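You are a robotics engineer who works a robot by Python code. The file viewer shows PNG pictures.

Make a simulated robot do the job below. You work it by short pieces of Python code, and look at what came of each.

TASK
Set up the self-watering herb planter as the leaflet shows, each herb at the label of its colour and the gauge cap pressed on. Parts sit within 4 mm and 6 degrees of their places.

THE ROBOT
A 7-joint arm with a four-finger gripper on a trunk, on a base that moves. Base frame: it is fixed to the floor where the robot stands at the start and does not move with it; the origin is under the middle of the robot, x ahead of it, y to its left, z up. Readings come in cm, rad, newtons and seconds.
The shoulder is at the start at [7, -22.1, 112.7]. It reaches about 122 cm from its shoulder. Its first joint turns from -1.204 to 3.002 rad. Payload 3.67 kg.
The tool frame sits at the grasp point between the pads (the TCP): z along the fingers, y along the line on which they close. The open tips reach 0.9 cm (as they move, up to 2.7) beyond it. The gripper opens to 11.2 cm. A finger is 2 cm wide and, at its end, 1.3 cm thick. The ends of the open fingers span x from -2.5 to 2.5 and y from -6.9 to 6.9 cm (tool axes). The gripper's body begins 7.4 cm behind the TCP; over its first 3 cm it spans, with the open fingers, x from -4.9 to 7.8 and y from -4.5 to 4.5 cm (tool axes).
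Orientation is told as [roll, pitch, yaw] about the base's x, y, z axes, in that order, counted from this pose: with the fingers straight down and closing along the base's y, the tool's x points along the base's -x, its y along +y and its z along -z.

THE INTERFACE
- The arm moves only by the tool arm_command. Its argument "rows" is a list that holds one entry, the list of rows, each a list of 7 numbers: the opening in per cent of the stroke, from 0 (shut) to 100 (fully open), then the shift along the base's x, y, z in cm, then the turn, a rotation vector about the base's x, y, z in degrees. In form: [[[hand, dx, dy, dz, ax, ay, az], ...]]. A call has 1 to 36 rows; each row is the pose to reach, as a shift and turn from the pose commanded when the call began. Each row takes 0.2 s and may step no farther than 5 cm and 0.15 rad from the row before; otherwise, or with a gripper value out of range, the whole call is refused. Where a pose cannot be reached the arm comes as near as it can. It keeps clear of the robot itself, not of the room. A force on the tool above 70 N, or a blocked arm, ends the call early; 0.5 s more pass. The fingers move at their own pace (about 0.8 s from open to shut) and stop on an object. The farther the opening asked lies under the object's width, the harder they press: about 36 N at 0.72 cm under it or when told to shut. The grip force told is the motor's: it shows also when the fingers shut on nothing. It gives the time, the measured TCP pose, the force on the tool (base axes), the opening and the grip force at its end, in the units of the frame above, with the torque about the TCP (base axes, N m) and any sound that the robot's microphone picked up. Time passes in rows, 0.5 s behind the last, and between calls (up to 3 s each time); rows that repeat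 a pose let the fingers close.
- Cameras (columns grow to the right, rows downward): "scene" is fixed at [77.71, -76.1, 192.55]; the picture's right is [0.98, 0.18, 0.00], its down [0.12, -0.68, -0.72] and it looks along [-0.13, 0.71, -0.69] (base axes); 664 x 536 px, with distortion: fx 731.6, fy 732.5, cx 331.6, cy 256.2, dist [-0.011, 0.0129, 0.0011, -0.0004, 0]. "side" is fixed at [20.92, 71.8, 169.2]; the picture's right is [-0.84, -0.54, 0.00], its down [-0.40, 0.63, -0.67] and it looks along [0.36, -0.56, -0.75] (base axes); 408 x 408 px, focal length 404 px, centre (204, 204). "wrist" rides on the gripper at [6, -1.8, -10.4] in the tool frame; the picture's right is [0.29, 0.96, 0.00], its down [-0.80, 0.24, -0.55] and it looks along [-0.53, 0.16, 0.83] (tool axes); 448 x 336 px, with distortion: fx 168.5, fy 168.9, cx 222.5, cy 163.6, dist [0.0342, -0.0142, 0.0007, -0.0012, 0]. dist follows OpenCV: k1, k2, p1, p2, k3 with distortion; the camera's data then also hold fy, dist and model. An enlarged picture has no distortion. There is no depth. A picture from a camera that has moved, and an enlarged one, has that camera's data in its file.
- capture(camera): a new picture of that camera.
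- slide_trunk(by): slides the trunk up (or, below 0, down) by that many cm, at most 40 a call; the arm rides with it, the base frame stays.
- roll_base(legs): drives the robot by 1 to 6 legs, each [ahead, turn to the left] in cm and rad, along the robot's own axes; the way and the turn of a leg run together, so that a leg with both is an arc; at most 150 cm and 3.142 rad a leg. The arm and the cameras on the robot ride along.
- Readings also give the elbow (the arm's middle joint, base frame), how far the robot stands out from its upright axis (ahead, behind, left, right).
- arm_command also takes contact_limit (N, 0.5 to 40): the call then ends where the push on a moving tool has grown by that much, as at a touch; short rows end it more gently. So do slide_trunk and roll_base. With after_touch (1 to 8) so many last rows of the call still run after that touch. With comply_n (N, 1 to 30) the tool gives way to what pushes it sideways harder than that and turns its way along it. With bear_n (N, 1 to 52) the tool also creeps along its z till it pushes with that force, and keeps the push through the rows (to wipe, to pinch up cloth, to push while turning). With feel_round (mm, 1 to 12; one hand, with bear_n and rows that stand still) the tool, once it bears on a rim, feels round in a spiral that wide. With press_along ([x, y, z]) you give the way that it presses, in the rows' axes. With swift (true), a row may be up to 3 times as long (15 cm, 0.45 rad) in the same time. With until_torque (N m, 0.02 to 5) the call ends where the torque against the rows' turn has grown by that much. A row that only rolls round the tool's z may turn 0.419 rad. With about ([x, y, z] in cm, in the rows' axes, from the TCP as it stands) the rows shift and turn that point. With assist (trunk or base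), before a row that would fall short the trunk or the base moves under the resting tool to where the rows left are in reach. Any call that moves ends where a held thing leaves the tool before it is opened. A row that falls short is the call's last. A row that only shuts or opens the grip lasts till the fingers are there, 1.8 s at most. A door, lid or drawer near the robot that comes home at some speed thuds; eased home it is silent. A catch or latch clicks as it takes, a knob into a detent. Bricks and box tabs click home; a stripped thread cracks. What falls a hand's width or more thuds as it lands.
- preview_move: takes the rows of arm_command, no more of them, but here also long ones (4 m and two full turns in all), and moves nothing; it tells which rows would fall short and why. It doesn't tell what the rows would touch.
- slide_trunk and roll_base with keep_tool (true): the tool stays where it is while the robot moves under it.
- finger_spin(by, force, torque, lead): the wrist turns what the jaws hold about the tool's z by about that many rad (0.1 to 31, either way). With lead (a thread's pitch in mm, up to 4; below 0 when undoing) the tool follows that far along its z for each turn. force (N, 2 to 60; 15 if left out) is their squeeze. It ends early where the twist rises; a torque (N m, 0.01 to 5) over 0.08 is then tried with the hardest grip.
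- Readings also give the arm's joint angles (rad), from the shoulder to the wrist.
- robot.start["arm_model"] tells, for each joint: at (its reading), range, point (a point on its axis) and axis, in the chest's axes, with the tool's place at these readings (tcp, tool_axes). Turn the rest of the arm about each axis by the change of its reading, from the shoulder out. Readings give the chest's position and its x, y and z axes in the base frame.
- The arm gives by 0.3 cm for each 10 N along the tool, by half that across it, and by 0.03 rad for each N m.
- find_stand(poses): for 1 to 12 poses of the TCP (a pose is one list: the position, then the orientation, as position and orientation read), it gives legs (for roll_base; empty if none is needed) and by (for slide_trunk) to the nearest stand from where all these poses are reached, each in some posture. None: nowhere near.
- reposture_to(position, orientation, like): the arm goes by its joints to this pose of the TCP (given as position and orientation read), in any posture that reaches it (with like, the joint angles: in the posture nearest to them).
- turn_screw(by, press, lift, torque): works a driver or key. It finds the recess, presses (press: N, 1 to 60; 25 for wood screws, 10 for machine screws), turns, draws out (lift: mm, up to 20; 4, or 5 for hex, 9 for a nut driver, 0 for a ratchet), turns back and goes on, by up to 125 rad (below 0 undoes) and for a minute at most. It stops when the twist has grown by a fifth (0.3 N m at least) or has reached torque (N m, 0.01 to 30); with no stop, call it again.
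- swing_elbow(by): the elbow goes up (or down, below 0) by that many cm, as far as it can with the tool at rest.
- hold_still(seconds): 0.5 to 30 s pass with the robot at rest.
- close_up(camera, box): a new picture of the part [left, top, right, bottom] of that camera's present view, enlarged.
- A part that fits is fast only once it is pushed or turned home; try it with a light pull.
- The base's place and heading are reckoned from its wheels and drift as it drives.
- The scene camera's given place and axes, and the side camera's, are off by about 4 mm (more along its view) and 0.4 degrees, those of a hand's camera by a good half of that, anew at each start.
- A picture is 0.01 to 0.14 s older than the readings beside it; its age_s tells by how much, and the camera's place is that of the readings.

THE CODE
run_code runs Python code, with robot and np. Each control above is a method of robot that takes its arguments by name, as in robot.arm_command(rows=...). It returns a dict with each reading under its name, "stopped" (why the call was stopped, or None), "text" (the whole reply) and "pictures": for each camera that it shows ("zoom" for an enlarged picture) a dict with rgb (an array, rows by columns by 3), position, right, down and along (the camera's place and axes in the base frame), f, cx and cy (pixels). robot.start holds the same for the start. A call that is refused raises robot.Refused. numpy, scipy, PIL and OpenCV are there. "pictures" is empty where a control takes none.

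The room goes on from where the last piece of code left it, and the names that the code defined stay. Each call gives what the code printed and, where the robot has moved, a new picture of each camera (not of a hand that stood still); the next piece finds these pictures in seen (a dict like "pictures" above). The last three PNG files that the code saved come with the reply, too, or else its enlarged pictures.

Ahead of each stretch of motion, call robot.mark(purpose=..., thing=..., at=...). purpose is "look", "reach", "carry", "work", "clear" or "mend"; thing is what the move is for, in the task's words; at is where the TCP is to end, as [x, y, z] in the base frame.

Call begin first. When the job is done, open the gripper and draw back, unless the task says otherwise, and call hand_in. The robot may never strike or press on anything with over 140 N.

Request:
begin()

```text
The code runs in /workdir/runs/start0.
clock: 0.0
position: [21.64, 38.26, 119.93]
orientation: [0.001, -0.001, 0.0]
ft_force: [0.4, 0.3, 0.7]
wrist_torque: [-0.03, -0.04, -0.02]
gripper_width: 11.19
gripper_force: 0.1
joint angles: [2.457, -0.244, 1.712, 1.777, 2.402, 1.319, -1.168]
elbow: [37.95, -6.0, 151.19]
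trunk travel left (down, up): [-57.5, 26.5]
robot x, y, heading: [-0.57, -0.09, 0.002]
stands out: [47.5, 28.0, 46.1, 30.3]
chest position: [0.03, 0.04, 112.74]
chest axes: [[1.0, 0.0, -0.0001], [0.0, 1.0, 0.0], [0.0001, 0.0, 1.0]]
at 0 s; pictures: scene, wrist, side
```

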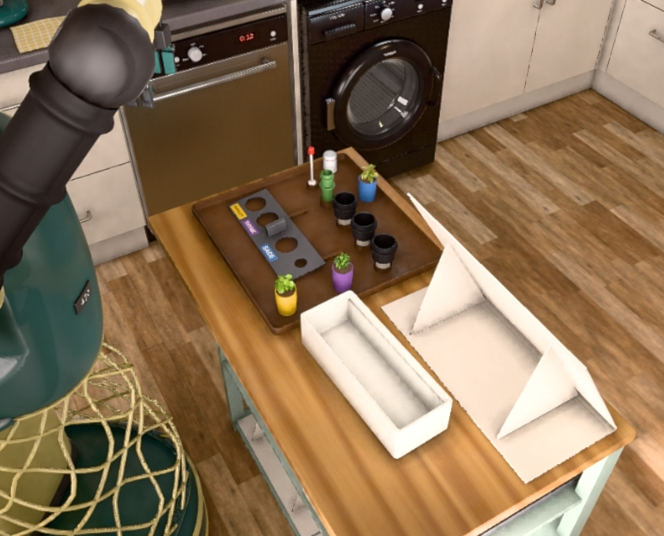

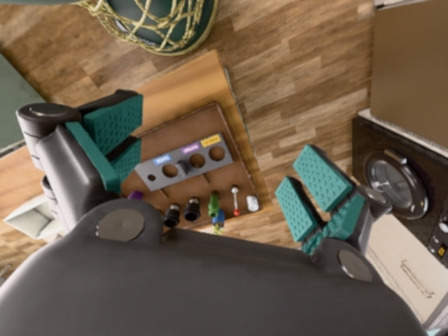

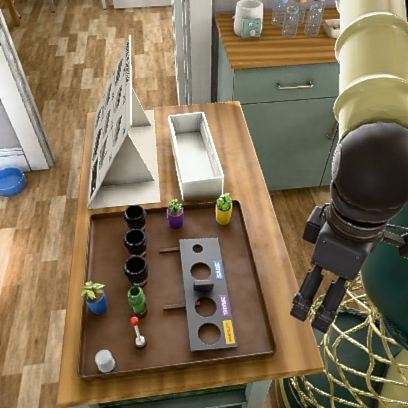

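```python
import json
from PIL import Image
print({k:(v if k!='pictures' else None) for k,v in robot.start.items()})
def sv(p,name,scale=1):
    im=Image.fromarray(p['rgb'].astype('uint8'))
    if scale!=1: im=im.resize((int(im.width*scale),int(im.height*scale)),Image.LANCZOS)
    im.save(name)
for c,p in robot.start['pictures'].items(): print(c,{k:v for k,v in p.items() if k!='rgb'})
z1=robot.close_up(camera='side',box=[70,30,170,220])
z2=robot.close_up(camera='side',box=[70,180,290,400])
z3=robot.close_up(camera='scene',box=[190,130,450,340])
for i,z in enumerate([z1,z2,z3]):
    print(z['pictures']['zoom']['rgb'].shape,{k:v for k,v in z['pictures']['zoom'].items() if k!='rgb'})
    sv(z['pictures']['zoom'],f'z{i}.png')
```

```text
{'stopped': None, 'text': 'clock: 0.0\nposition: [21.64, 38.26, 119.93]\norientation: [0.001, -0.001, 0.0]\nft_force: [0.4, 0.3, 0.7]\nwrist_torque: [-0.03, -0.04, -0.02]\ngripper_width: 11.19\ngripper_force: 0.1\njoint angles: [2.457, -0.244, 1.712, 1.777, 2.402, 1.319, -1.168]\nelbow: [37.95, -6.0, 151.19]\ntrunk travel left (down, up): [-57.5, 26.5]\nrobot x, y, heading: [-0.57, -0.09, 0.002]\nstands out: [47.5, 28.0, 46.1, 30.3]\nchest position: [0.03, 0.04, 112.74]\nchest axes: [[1.0, 0.0, -0.0001], [0.0, 1.0, 0.0], [0.0001, 0.0, 1.0]]', 'clock': 0.0, 'position': [21.64, 38.26, 119.93], 'orientation': [0.001, -0.001, 0.0], 'ft_force': [0.4, 0.3, 0.7], 'wrist_torque': [-0.03, -0.04, -0.02], 'gripper_width': 11.19, 'gripper_force': 0.1, 'joint angles': [2.457, -0.244, 1.712, 1.777, 2.402, 1.319, -1.168], 'elbow': [37.95, -6.0, 151.19], 'trunk travel left (down, up)': [-57.5, 26.5], 'robot x, y, heading': [-0.57, -0.09, 0.002], 'stands out': [47.5, 28.0, 46.1, 30.3], 'chest position': [0.03, 0.04, 112.74], 'chest axes': [[1.0, 0.0, -0.0001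], [0.0, 1.0, 0.0], [0.0001, 0.0, 1.0]], 'pictures': None, 'arm_model': {'at': [2.45655, -0.24382, 1.7113, 1.77675, 2.40245, 1.31999, -1.16797], 'range': [[-1.15192, 2.96706], [-0.40143, 2.56563], [-2.56563, 2.56563], [0.03491, 2.51327], [-2.86234, 2.86234], [-2.00713, 2.00713], [-3.00197, 3.00197]], 'point': [[6.99, -13.62, 0.01], [6.99, -22.15, 0.01], [16.56, -18.39, 11.73], [37.96, -6.09, 38.74], [34.13, 9.18, 37.54], [21.74, 38.27, 29.45], [21.74, 38.27, 23.95]], 'axis': [[0.0, -1.0, 0.0], [0.7745, 0.0, -0.6326], [0.6139, 0.2413, 0.7516], [-0.7454, -0.1359, 0.6526], [-0.3797, 0.8912, -0.2481], [-0.92, -0.392, -0.0001], [0.0001, 0.0001, -1.0]], 'slides': [False, False, False, False, False, False, False], 'tcp': [21.74, 38.28, 7.3], 'tool_axes': [[-1.0, 0.0001, -0.0001], [0.0001, 1.0, 0.0001], [0.0001, 0.0001, -1.0]]}}
scene {'position': array([ 77.71, -76.1 , 192.55]), 'right': array([0.9844, 0.1759, 0.    ]), 'down': array([ 0.122 , -0.6828, -0.7203]), 'along': array([-0.1267,  0.7091, -0.6937]), 'f': 731.6, 'cx': 331.6, 'cy': 256.2, 'fy': 732.5, 'dist': array([-0.011 ,  0.0129,  0.0011, -0.0004,  0.    ]), 'model': 'radial', 'age_s': 0.038}
wrist {'position': array([ 15.75,  36.28, 130.16]), 'right': array([-2.892e-01,  9.572e-01, -2.000e-04]), 'down': array([0.7966, 0.2409, 0.5545]), 'along': array([ 0.5309,  0.1602, -0.8322]), 'f': 168.5, 'cx': 222.5, 'cy': 163.6, 'fy': 168.9, 'dist': array([ 0.0342, -0.0142,  0.0007, -0.0012,  0.    ]), 'model': 'radial', 'age_s': 0.021}
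side {'position': array([ 20.92,  71.8 , 169.2 ]), 'right': array([-0.8434, -0.5374,  0.    ]), 'down': array([-0.401 ,  0.6294, -0.6656]), 'along': array([ 0.3577, -0.5613, -0.7463]), 'f': 403.5, 'cx': 204.0, 'cy': 204.0, 'age_s': 0.047}
(408, 408, 3) {'position': array([ 20.92,  71.8 , 169.2 ]), 'right': array([-0.8434, -0.5374,  0.    ]), 'down': array([-0.401 ,  0.6294, -0.6656]), 'along': array([ 0.3577, -0.5613, -0.7463]), 'f': 866.4, 'cx': 384.4, 'cy': 373.6, 'age_s': 0.047}
(408, 408, 3) {'position': array([ 20.92,  71.8 , 169.2 ]), 'right': array([-0.8434, -0.5374,  0.    ]), 'down': array([-0.401 ,  0.6294, -0.6656]), 'along': array([ 0.3577, -0.5613, -0.7463]), 'f': 748.2, 'cx': 248.5, 'cy': 44.5, 'age_s': 0.047}
(536, 664, 3) {'position': array([ 77.71, -76.1 , 192.55]), 'right': array([0.9844, 0.1759, 0.    ]), 'down': array([ 0.122 , -0.6828, -0.7203]), 'along': array([-0.1267,  0.7091, -0.6937]), 'f': 1866.6, 'cx': 361.5, 'cy': 322.4, 'age_s': 0.038}
at 0 s; pictures: z0.png, z1.png, z2.png
```

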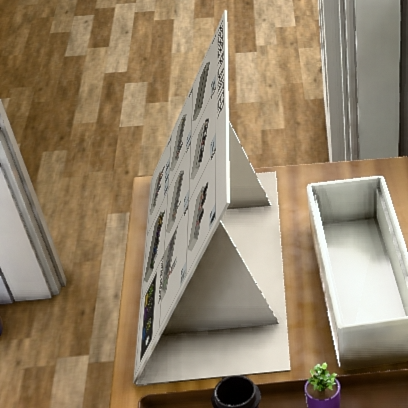

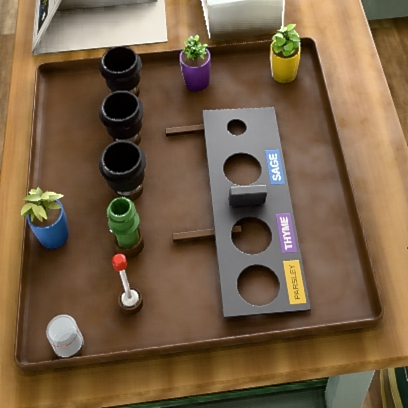

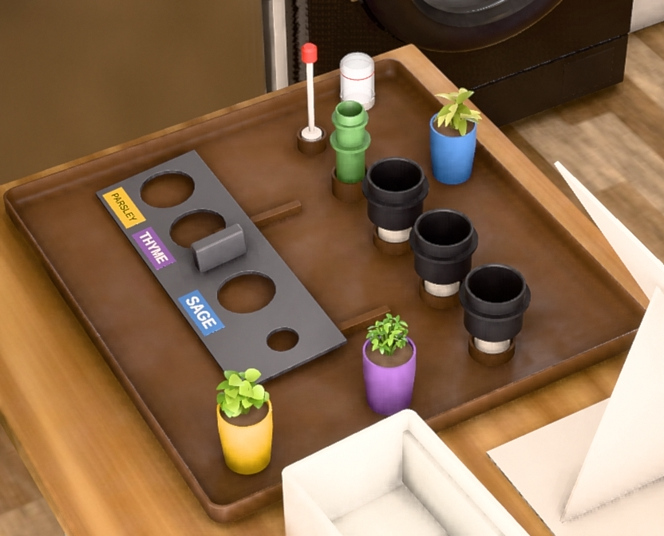

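```python
import cv2
def zoom(cam,box):
    return robot.close_up(camera=cam,box=[float(b) for b in box])['pictures']['zoom']
def ray(p,u,v):
    x=(u-p['cx'])/p['f']; y=(v-p['cy'])/p.get('fy',p['f'])
    if 'dist' in p and p['dist'] is not None and np.any(p['dist']):
        K=np.array([[p['f'],0,p['cx']],[0,p.get('fy',p['f']),p['cy']],[0,0,1]])
        x,y=cv2.undistortPoints(np.array([[[u,v]]],float),K,np.array(p['dist'],float))[0,0]
    d=x*np.array(p['right'])+y*np.array(p['down'])+np.array(p['along'])
    return np.array(p['position'],float),d/np.linalg.norm(d)
def proj(p,P):
    P=np.atleast_2d(np.array(P,float))-np.array(p['position'])
    R=np.array([p['right'],p['down'],p['along']])
    c=P@R.T
    x=c[:,0]/c[:,2];y=c[:,1]/c[:,2]
    if 'dist' in p and p['dist'] is not None:
        k1,k2,p1,p2,k3=p['dist'];r2=x*x+y*y
        rad=1+k1*r2+k2*r2**2+k3*r2**3
        x,y=x*rad+2*p1*x*y+p2*(r2+2*x*x),y*rad+p1*(r2+2*y*y)+2*p2*x*y
    return np.stack([x*p['f']+p['cx'],y*p.get('fy',p['f'])+p['cy']],1)
def atz(p,u,v,z):
    o,d=ray(p,u,v); return o+d*(z-o[2])/d[2]
def tri(obs):
    A=np.zeros((3,3));b=np.zeros(3);rs=[]
    for p,u,v in obs:
        o,d=ray(p,u,v);M=np.eye(3)-np.outer(d,d);A+=M;b+=M@o;rs.append((o,M))
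    X=np.linalg.solve(A,b)
    return X,[round(float(np.linalg.norm(M@(X-o))),2) for o,M in rs]
np.set_printoptions(precision=2,suppress=True)
L=[zoom('side',[80,y,140,y+60]) for y in (30,70,110,150)]
Image.fromarray(np.vstack([np.hstack([l['rgb'] for l in L[:2]]),np.hstack([l['rgb'] for l in L[2:]])]).astype('uint8')).save('a.png')
S0=robot.start['pictures']
print(tri([(S0['scene'],408,194),(S0['side'],130,131)]))
print(tri([(S0['scene'],585,366),(S0['side'],130,35)]))
print(tri([(S0['scene'],616,429),(S0['side'],97,109)]))
```

```text
(array([ 73.07,  20.97, 114.03]), [0.49, 0.49])
(array([ 99.84, -12.06, 115.32]), [0.34, 0.34])
(array([111.12,  -3.64,  90.78]), [0.23, 0.23])
at 0 s; pictures: a.png
```

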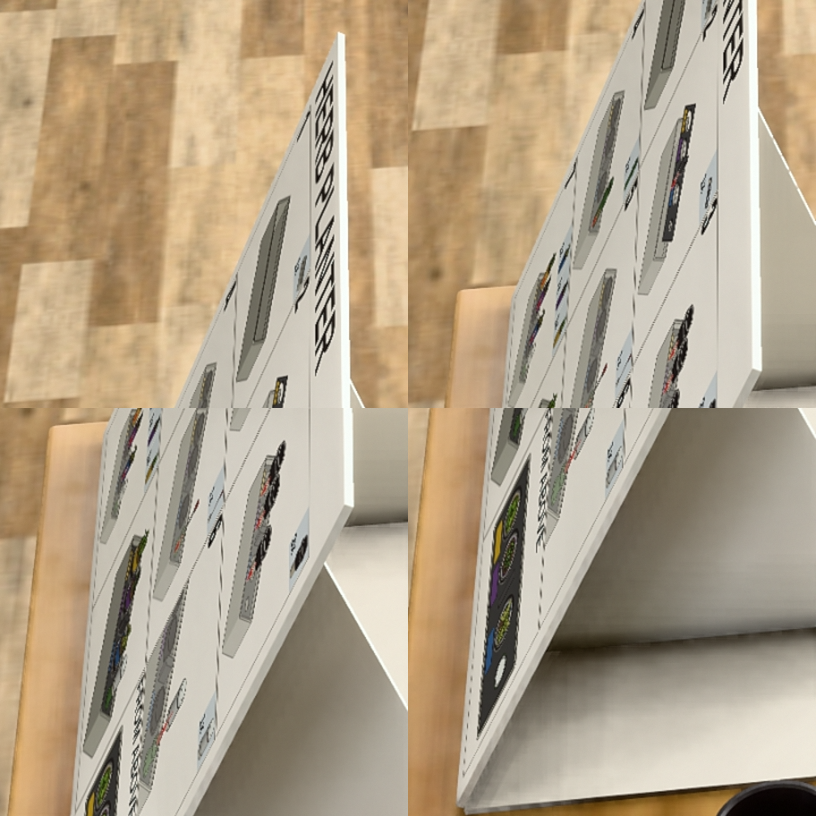

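```python
def to_base_px(z,base,u,v):
    o,d=ray(z,u,v); return proj(base,o+d*100)[0]
base=S0['side']
c=[to_base_px(L[0],base,337,33),to_base_px(L[2],base,344,507-408),to_base_px(L[3],base,458-408,802-408),to_base_px(L[1],base,513-408,299)]
print(c)
W,H=1500,1080
Hm=cv2.getPerspectiveTransform(np.float32([[0,0],[W,0],[W,H],[0,H]]),np.float32(c))
uu,vv=np.meshgrid(np.arange(W),np.arange(H))
q=np.stack([uu,vv,np.ones_like(uu)],-1)@Hm.T; q=q[...,:2]/q[...,2:]
acc=np.zeros((H,W,3));wt=np.zeros((H,W,1))
Ls=L+[zoom('side',[80+dx,y+dy,80+dx+50,y+dy+50]) for y in range(25,175,20) for dx,dy in ((3.3,0.3),(6.1,7.7))]
for z in Ls:
    mx=((q[...,0]-base['cx'])/base['f']*z['f']+z['cx']).astype('f4');my=((q[...,1]-base['cy'])/base['f']*z['f']+z['cy']).astype('f4')
    m=((mx>2)&(mx<405)&(my>2)&(my<405))[...,None]
    acc+=cv2.remap(z['rgb'].astype('f4'),mx,my,cv2.INTER_CUBIC)*m;wt+=m
rect=np.clip(acc/np.maximum(wt,1),0,255).astype('uint8')
Image.fromarray(rect).save('a.png')
```

```text
[array([129.53,  34.84]), array([130.56, 124.56]), array([ 87.31, 207.95]), array([ 95.4 , 113.97])]
at 0 s; pictures: a.png
```

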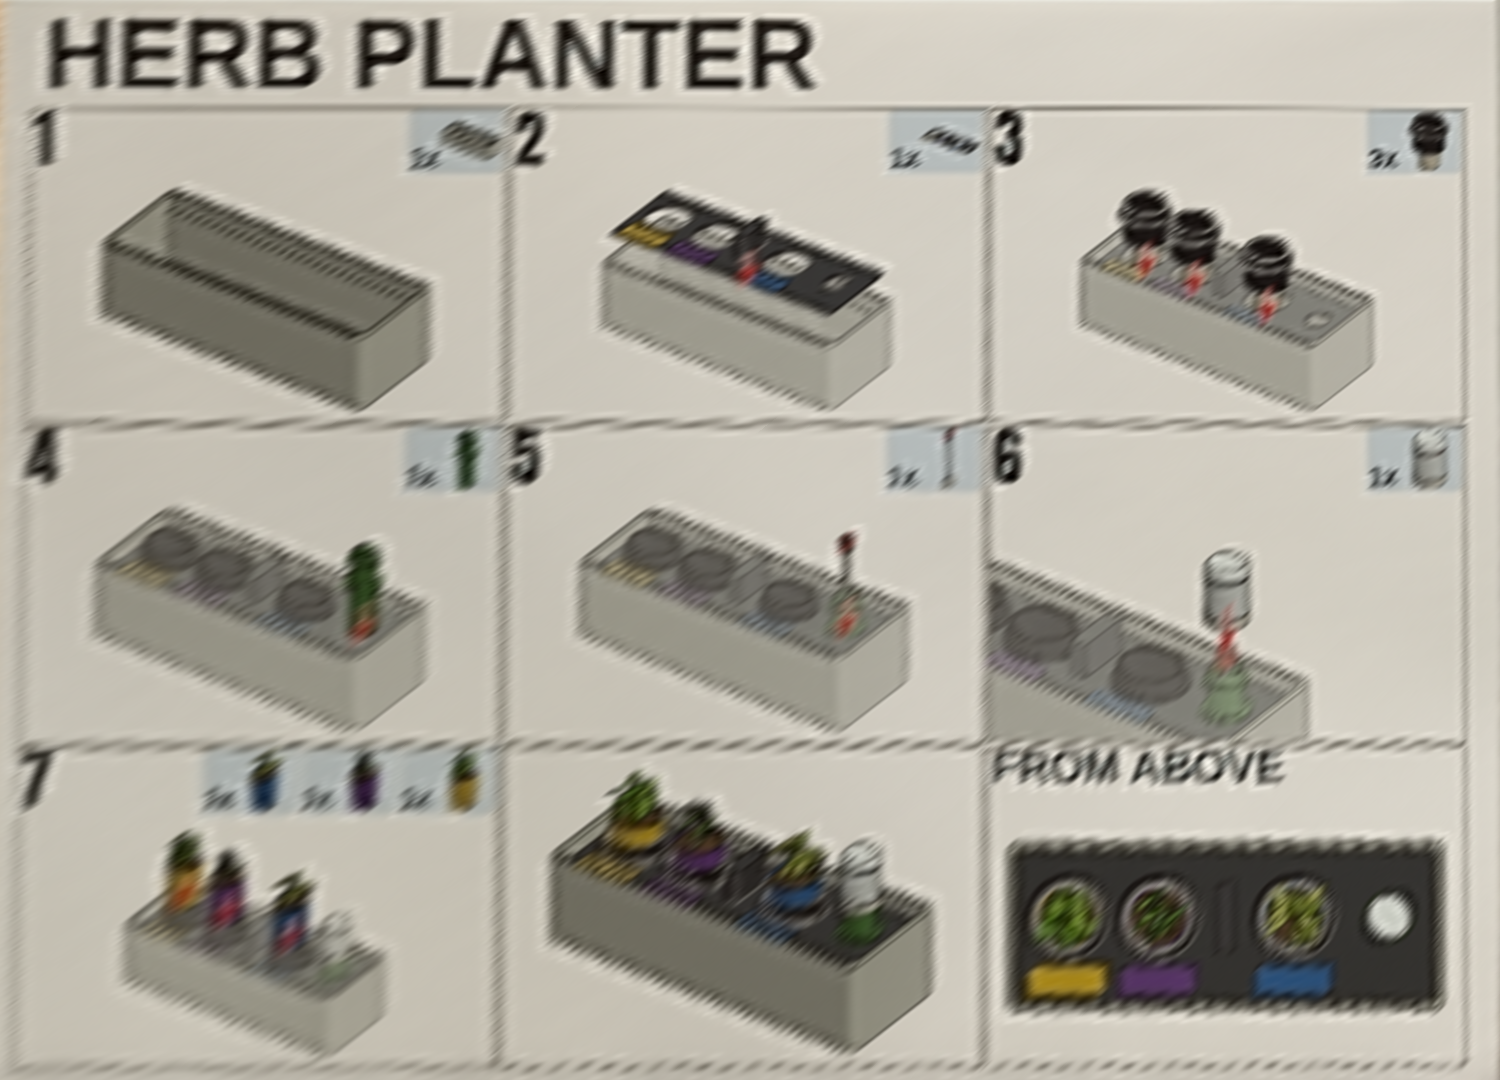

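```python
Z={}
Z['sc_tank']=zoom('scene',[280,285,480,465])
Z['si_tank']=zoom('side',[150,105,250,205])
Z['sc_deck']=zoom('scene',[215,180,335,290])
sv(Z['sc_tank'],'a.png',2);sv(Z['si_tank'],'b.png',3);sv(Z['sc_deck'],'c.png',2)
```

```text
at 0 s; pictures: a.png, b.png, c.png
```

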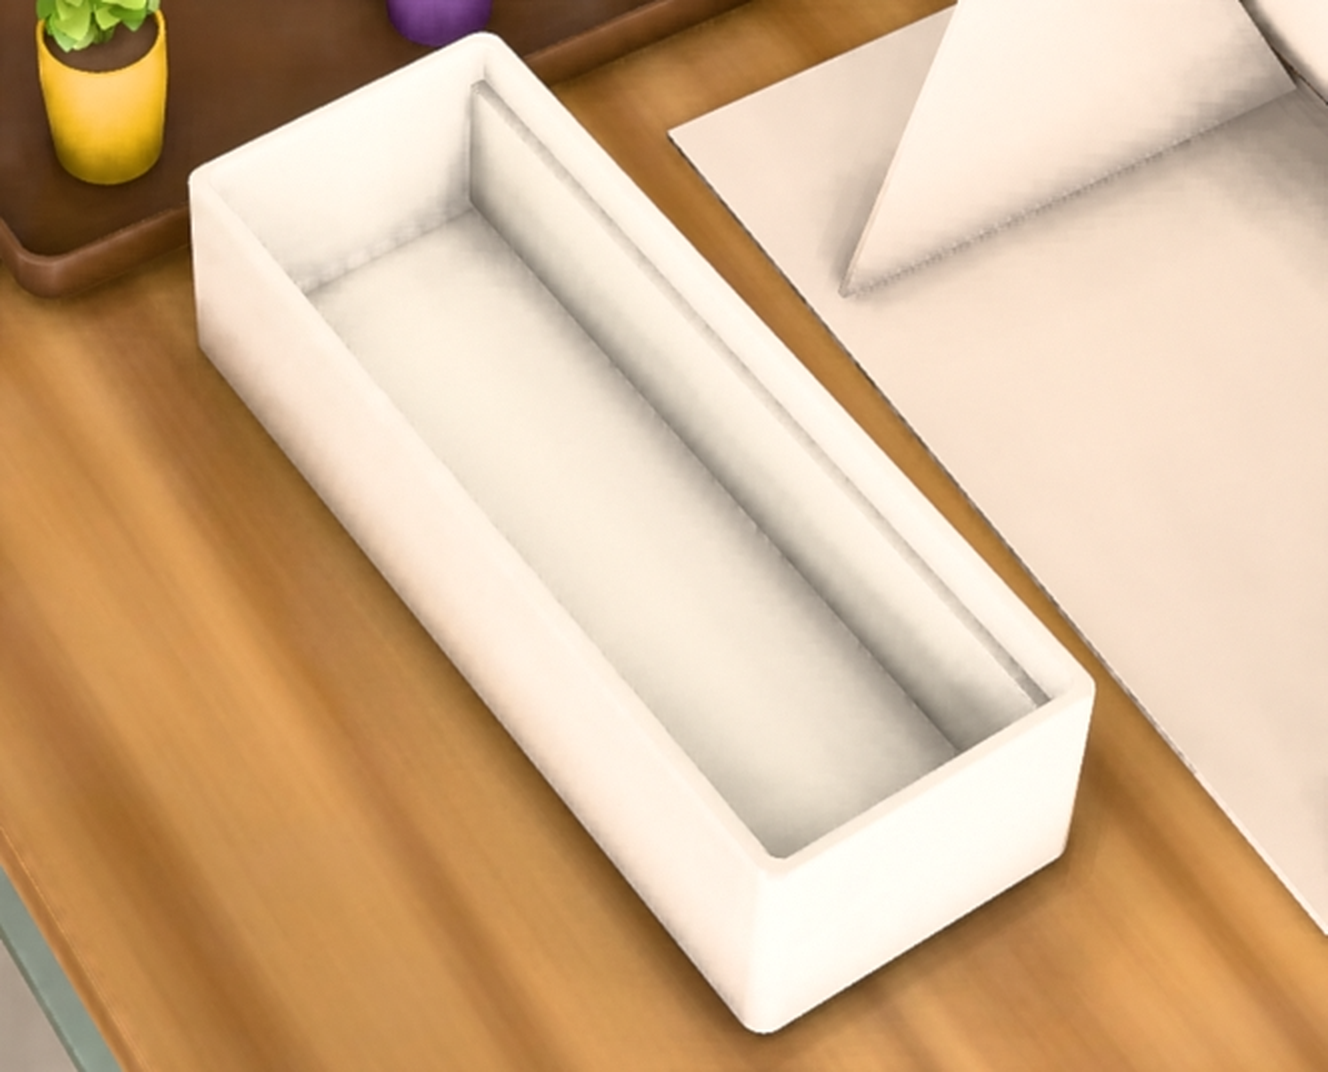

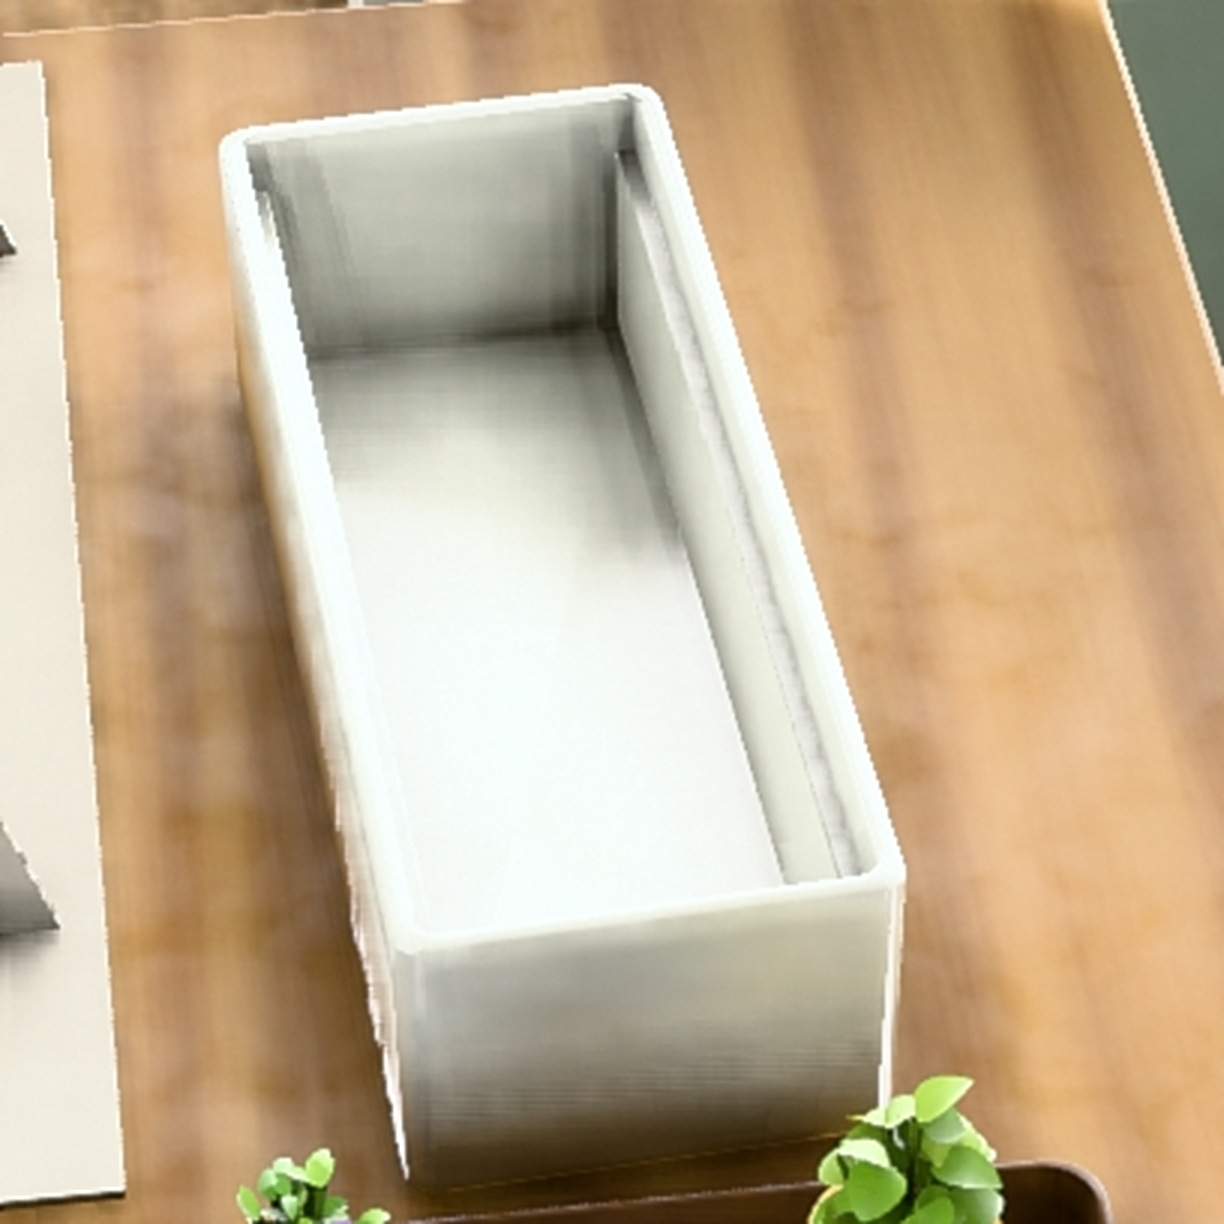

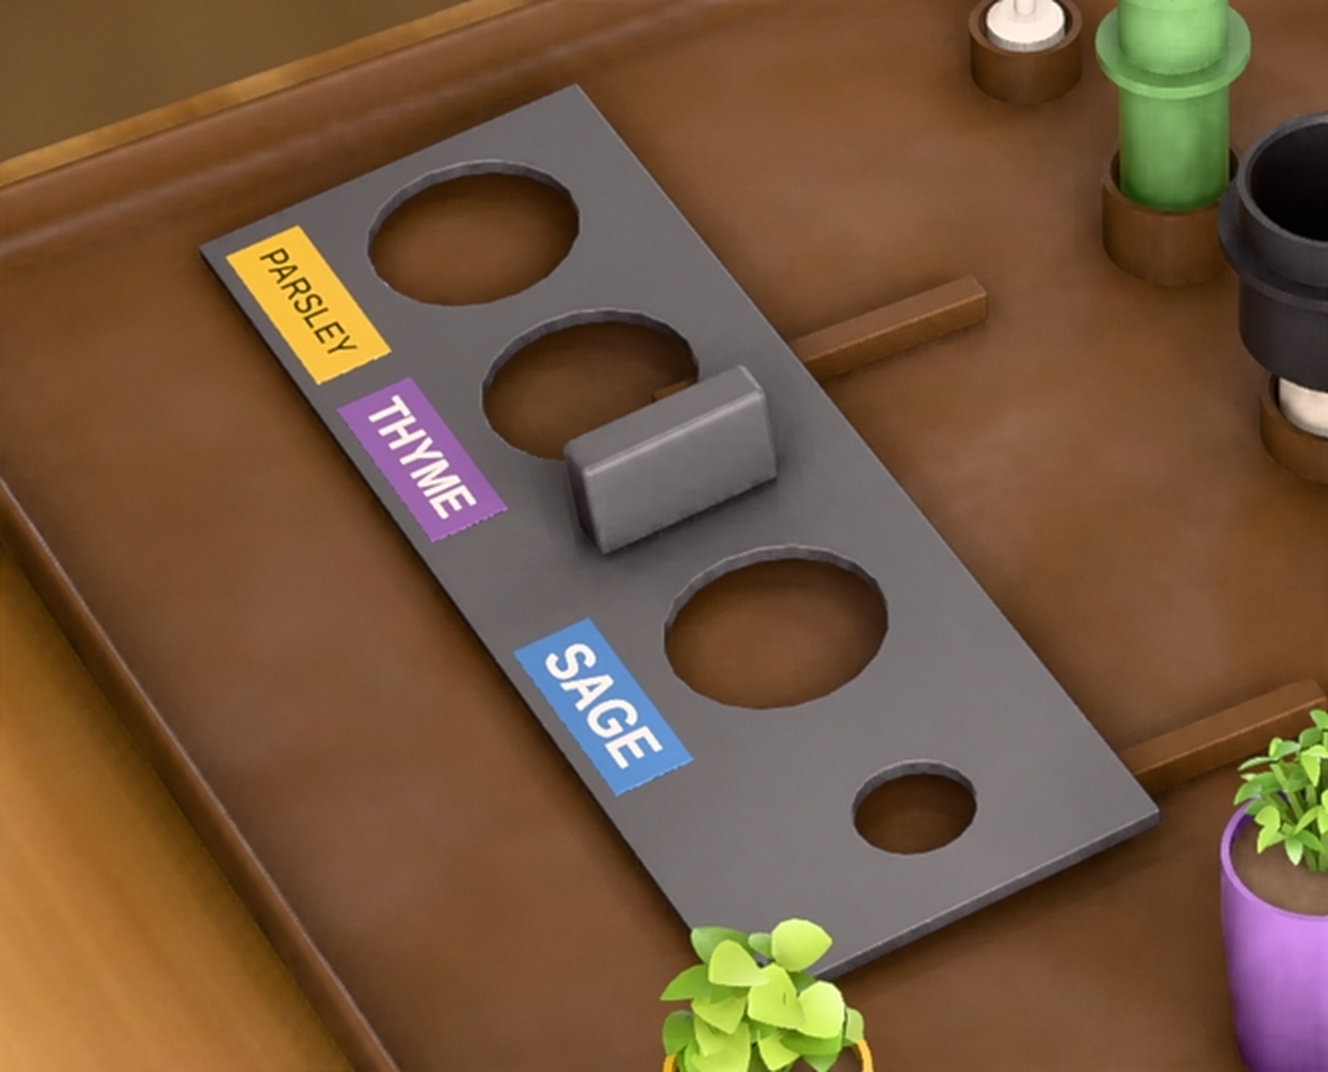

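```python
Z['si_deck']=zoom('side',[150,232,275,357])
Z['wr_deck']=zoom('wrist',[125,120,245,210])
Z['wr_parts']=zoom('wrist',[150,165,270,255])
sv(Z['si_deck'],'a.png',3);sv(Z['wr_deck'],'b.png',3);sv(Z['wr_parts'],'c.png',3)
print(Z['wr_deck']['rgb'].shape,{k:v for k,v in Z['wr_deck'].items() if k!='rgb'})
```

```text
(333, 448, 3) {'position': array([ 15.75,  36.28, 130.16]), 'right': array([-0.29,  0.96, -0.  ]), 'down': array([0.8 , 0.24, 0.55]), 'along': array([ 0.53,  0.16, -0.83]), 'f': 626.2, 'cx': 361.1, 'cy': 161.3, 'age_s': 0.021}
at 0 s; pictures: a.png, b.png, c.png
```

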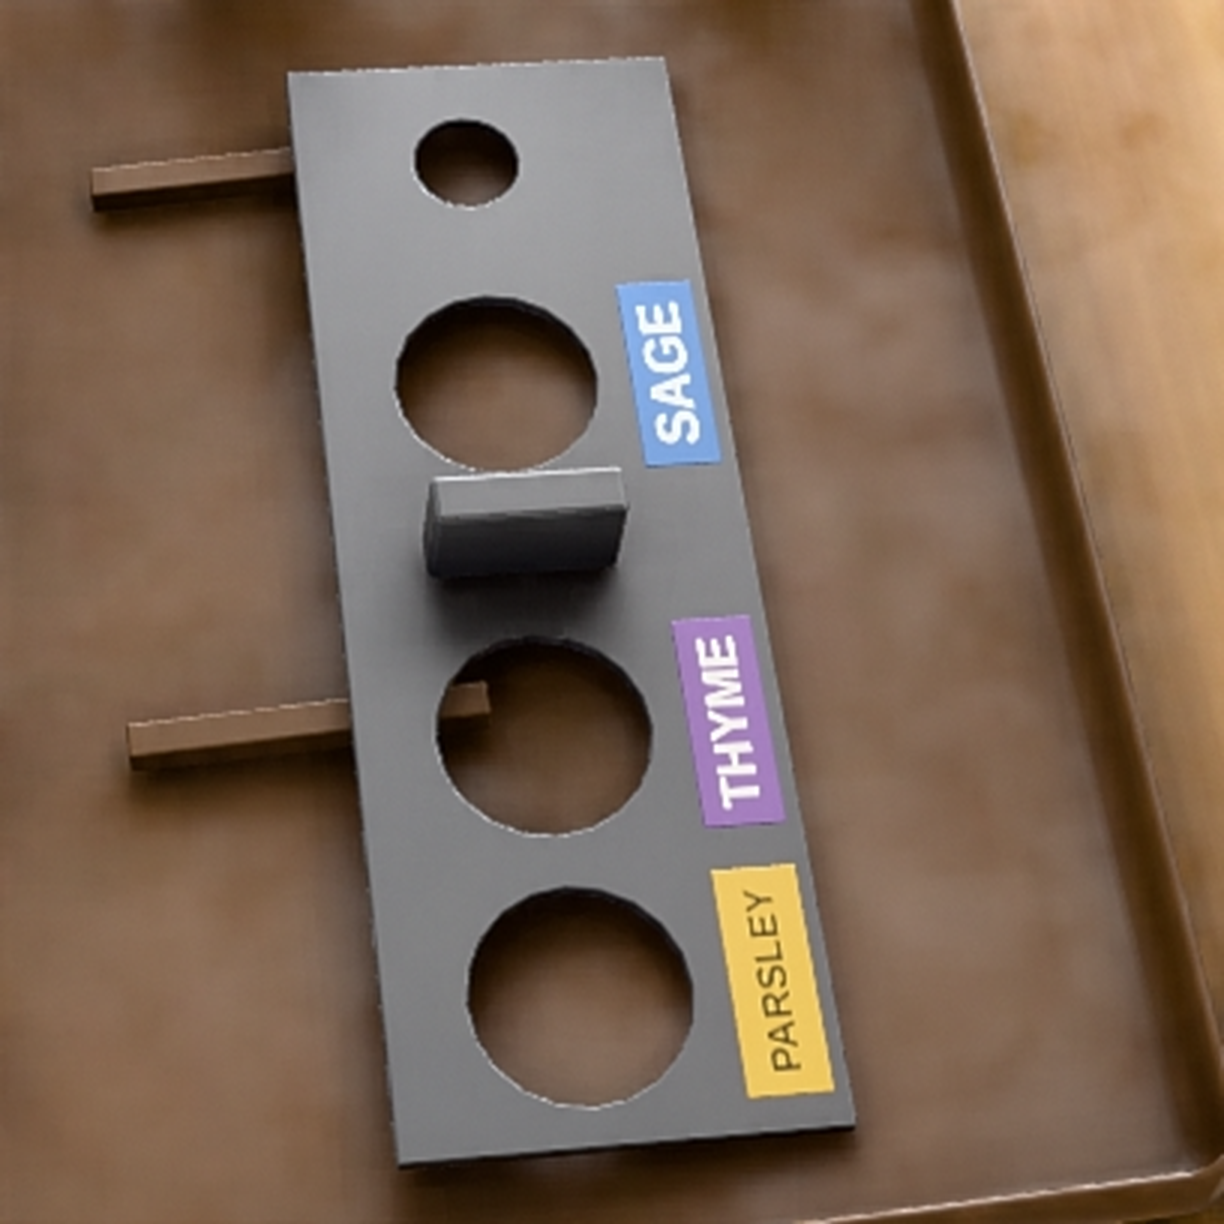

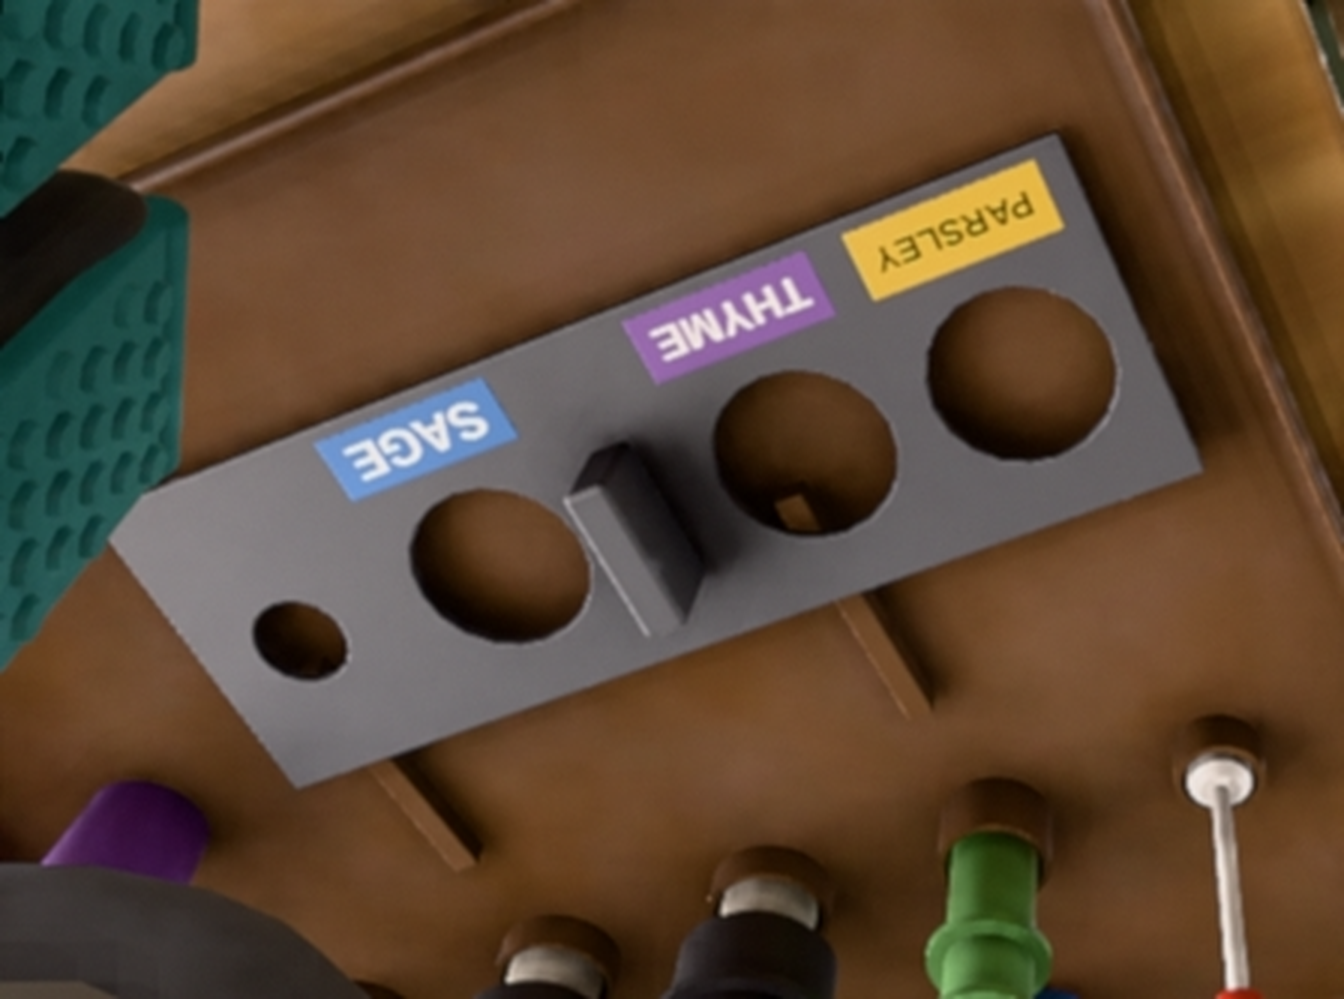

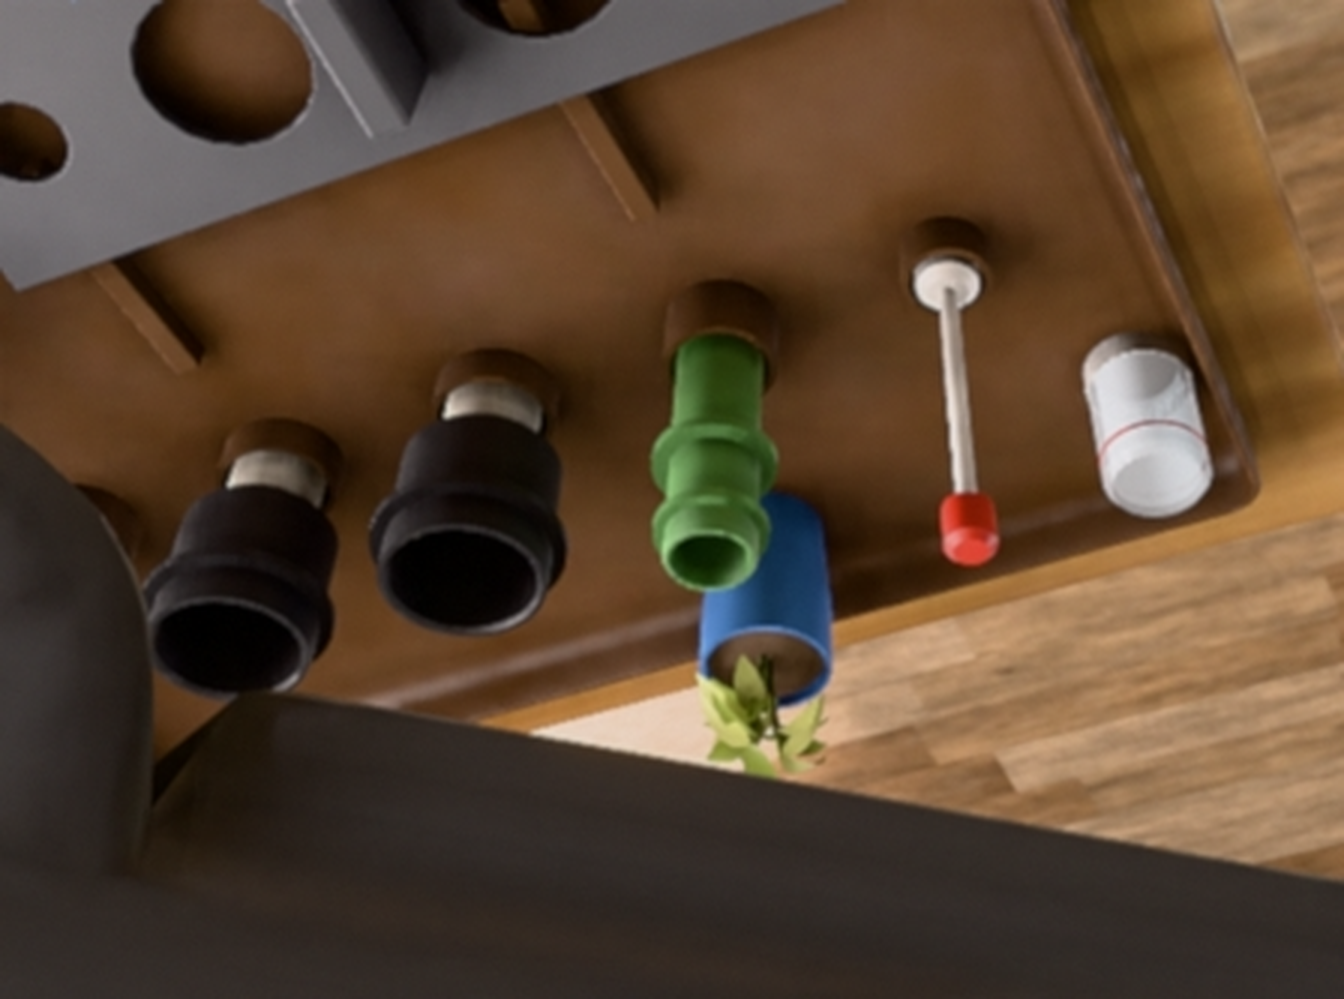

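```python
def ob(k,U,V,s): return (Z[k],U/s,V/s)
pts={
'dA':[ob('sc_deck',199,247,2),ob('si_deck',856,1126,3),ob('wr_deck',1057,133,3)],
'dB':[ob('sc_deck',577,84,2),ob('si_deck',399,1161,3),ob('wr_deck',1203,469,3)],
'dC':[ob('sc_deck',1159,811,2),ob('si_deck',288,72,3),ob('wr_deck',299,789,3)],
'P1':[ob('sc_deck',226,257,2),ob('si_deck',834,1092,3),ob('wr_deck',1035,159,3)],
'P2':[ob('sc_deck',299,226,2),ob('si_deck',749,1098,3),ob('wr_deck',1065,229,3)],
'P3':[ob('sc_deck',391,352,2),ob('si_deck',711,869,3),ob('wr_deck',873,301,3)],
'P4':[ob('sc_deck',318,385,2),ob('si_deck',794,864,3),ob('wr_deck',841,233,3)],
'T1':[ob('sc_deck',337,409,2),ob('si_deck',785,822,3),ob('wr_deck',804,251,3)],
'T3':[ob('sc_deck',508,509,2),ob('si_deck',671,620,3),ob('wr_deck',657,384,3)],
'S1':[ob('sc_deck',514,653,2),ob('si_deck',721,461,3),ob('wr_deck',483,378,3)],
'S2':[ob('sc_deck',588,618,2),ob('si_deck',646,466,3),ob('wr_deck',518,439,3)],
'S3':[ob('sc_deck',693,759,2),ob('si_deck',616,285,3),ob('wr_deck',353,502,3)],
'S4':[ob('sc_deck',618,796,2),ob('si_deck',689,280,3),ob('wr_deck',314,443,3)],
'h1':[ob('sc_deck',474,232,2),ob('si_deck',581,997,3),ob('wr_deck',1022,373,3)],
'h2':[ob('sc_deck',590,384,2),ob('si_deck',544,735,3),ob('wr_deck',806,453,3)],
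'h3':[ob('sc_deck',776,627,2),ob('si_deck',496,384,3),ob('wr_deck',502,566,3)],
'h4':[ob('sc_deck',914,807,2),ob('si_deck',467,164,3),ob('wr_deck',301,641,3)],
'k1':[ob('sc_deck',585,472,2),ob('si_deck',621,468,3),ob('wr_deck',567,498,3)],
'k2':[ob('sc_deck',763,392,2),ob('si_deck',435,479,3),ob('wr_deck',649,636,3)],
'k3':[ob('sc_deck',744,366,2),ob('si_deck',439,516,3),ob('wr_deck',682,624,3)],
'k4':[ob('sc_deck',565,447,2),ob('si_deck',626,505,3),ob('wr_deck',600,485,3)],
}
for k,v in pts.items(): print(k,*tri(v),tri(v[:2])[0])
Z['si_grip']=zoom('side',[280,190,408,340])
Z['sc_grip']=zoom('scene',[110,10,210,120])
Z['wr_grip']=zoom('wrist',[0,40,448,300])
sv(Z['si_grip'],'a.png',2);sv(Z['sc_grip'],'b.png',1);sv(Z['wr_grip'],'c.png',3)
```

```text
dA [33.   40.86 89.27] [0.63, 0.3, 0.37] [33.17 40.89 89.47]
dB [40.33 46.86 90.18] [0.63, 0.35, 0.34] [40.48 46.84 90.42]
dC [57.84 25.63 90.46] [0.57, 0.35, 0.24] [57.9  25.68 90.6 ]
P1 [33.73 40.52 89.36] [0.63, 0.31, 0.36] [33.9  40.55 89.56]
P2 [35.14 41.66 89.55] [0.62, 0.34, 0.32] [35.29 41.67 89.74]
P3 [38.35 37.75 89.59] [0.6, 0.3, 0.33] [38.48 37.78 89.79]
P4 [36.93 36.61 89.38] [0.64, 0.3, 0.38] [37.1  36.65 89.59]
T1 [37.59 35.87 89.43] [0.62, 0.3, 0.35] [37.73 35.92 89.62]
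T3 [42.17 33.11 89.64] [0.62, 0.31, 0.33] [42.29 33.17 89.82]
S1 [43.35 28.89 89.5 ] [0.62, 0.31, 0.33] [43.47 28.96 89.67]
S2 [44.72 30.01 89.7 ] [0.59, 0.32, 0.29] [44.81 30.1  89.85]
S3 [47.89 26.16 89.75] [0.6, 0.31, 0.3] [47.99 26.26 89.89]
S4 [46.54 25.   89.54] [0.63, 0.3, 0.35] [46.66 25.1  89.71]
h1 [39.16 41.77 89.8 ] [0.66, 0.34, 0.36] [39.31 41.8  90.02]
h2 [43.   37.13 89.84] [0.63, 0.32, 0.35] [43.13 37.18 90.06]
h3 [48.75 30.15 89.92] [0.62, 0.32, 0.32] [48.85 30.23 90.1 ]
h4 [52.75 25.27 90.02] [0.62, 0.33, 0.3] [52.84 25.37 90.16]
k1 [44.37 31.75 92.23] [0.61, 0.31, 0.33] [44.49 31.8  92.43]
k2 [47.64 34.41 92.66] [0.61, 0.35, 0.29] [47.73 34.47 92.83]
k3 [47.04 35.15 92.65] [0.63, 0.35, 0.31] [47.14 35.2  92.84]
k4 [43.78 32.47 92.21] [0.6, 0.29, 0.34] [43.9  32.53 92.41]
at 0 s; pictures: a.png, b.png, c.png
```

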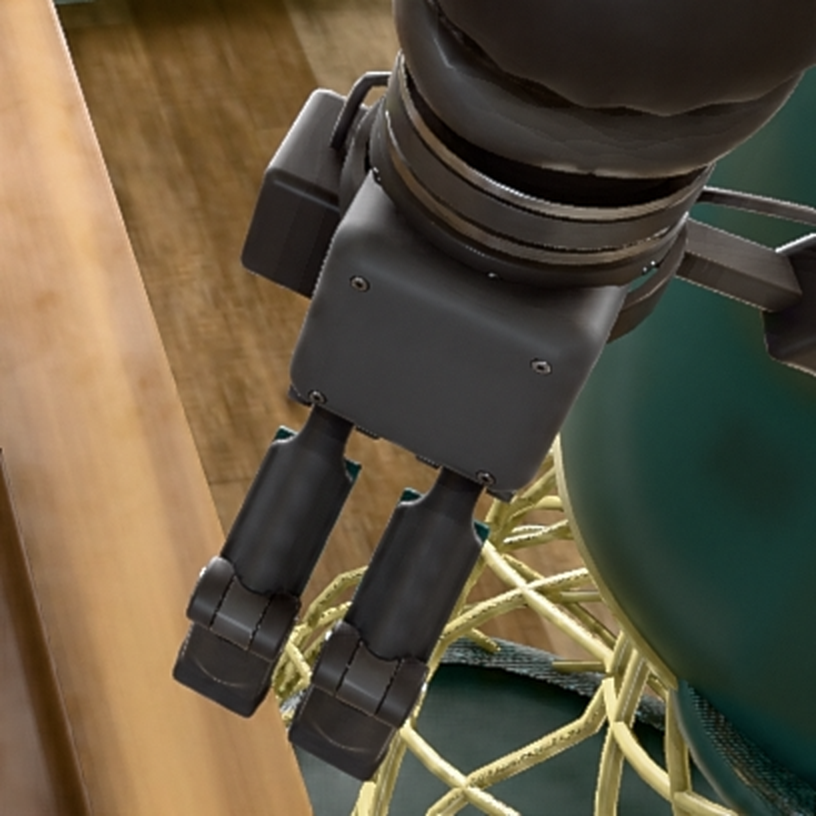

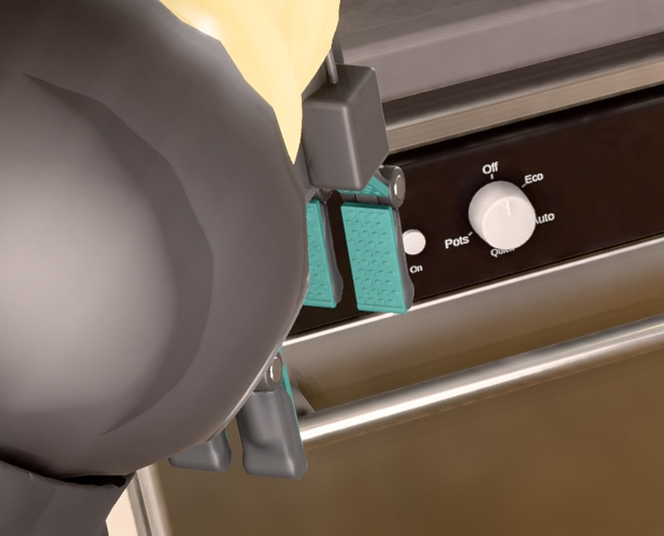

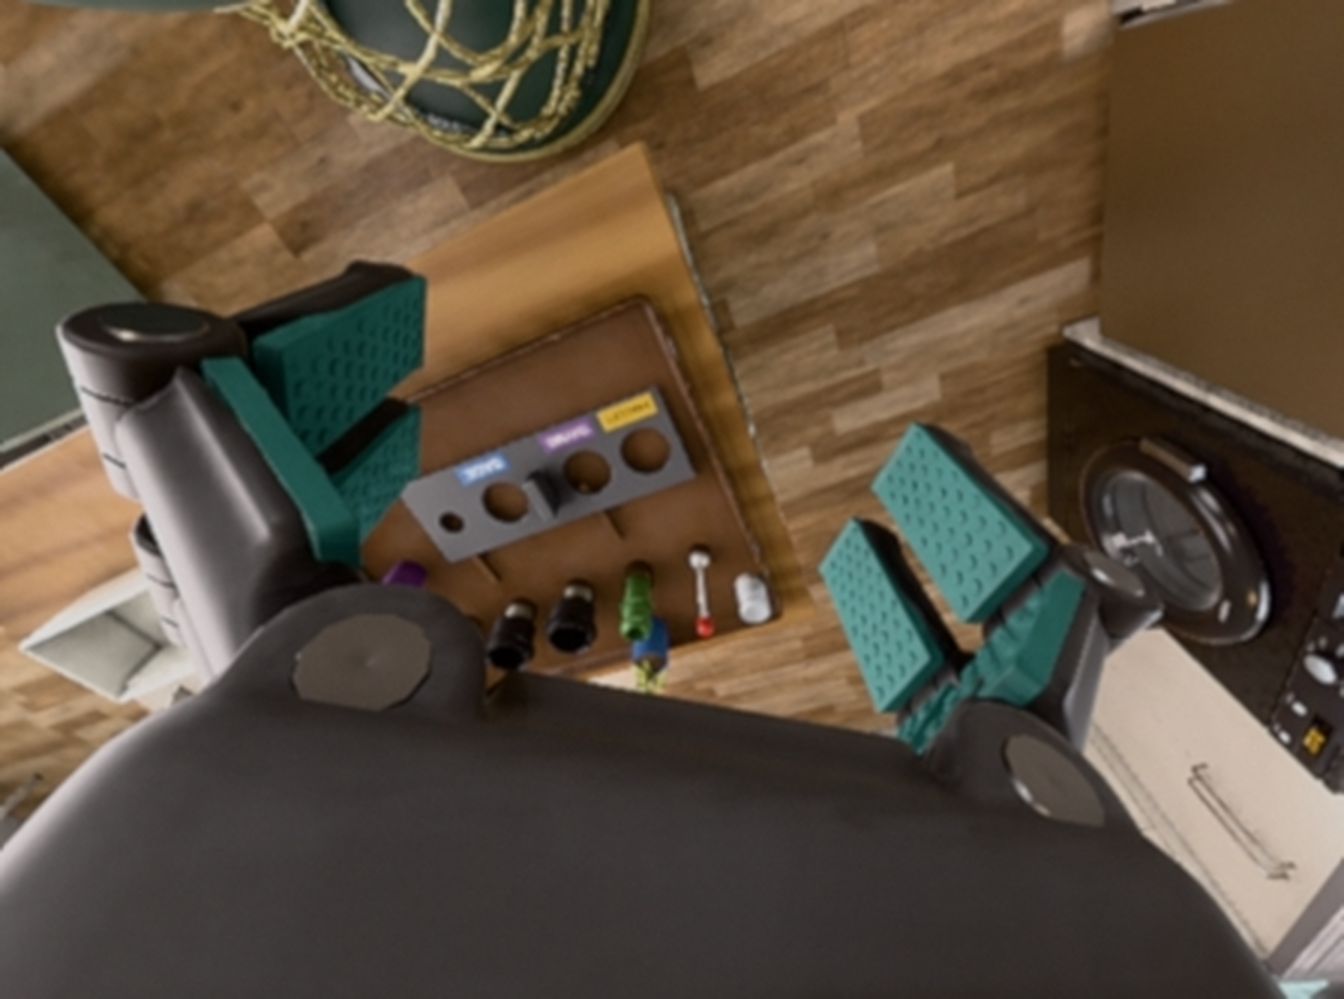

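```python
Z['sc_p1']=zoom('scene',[290,130,400,220])
Z['sc_p2']=zoom('scene',[310,185,420,275])
Z['sc_p3']=zoom('scene',[260,240,370,330])
sv(Z['sc_p1'],'a.png',2);sv(Z['sc_p2'],'b.png',2);sv(Z['sc_p3'],'c.png',2)
```

```text
at 0 s; pictures: a.png, b.png, c.png
```

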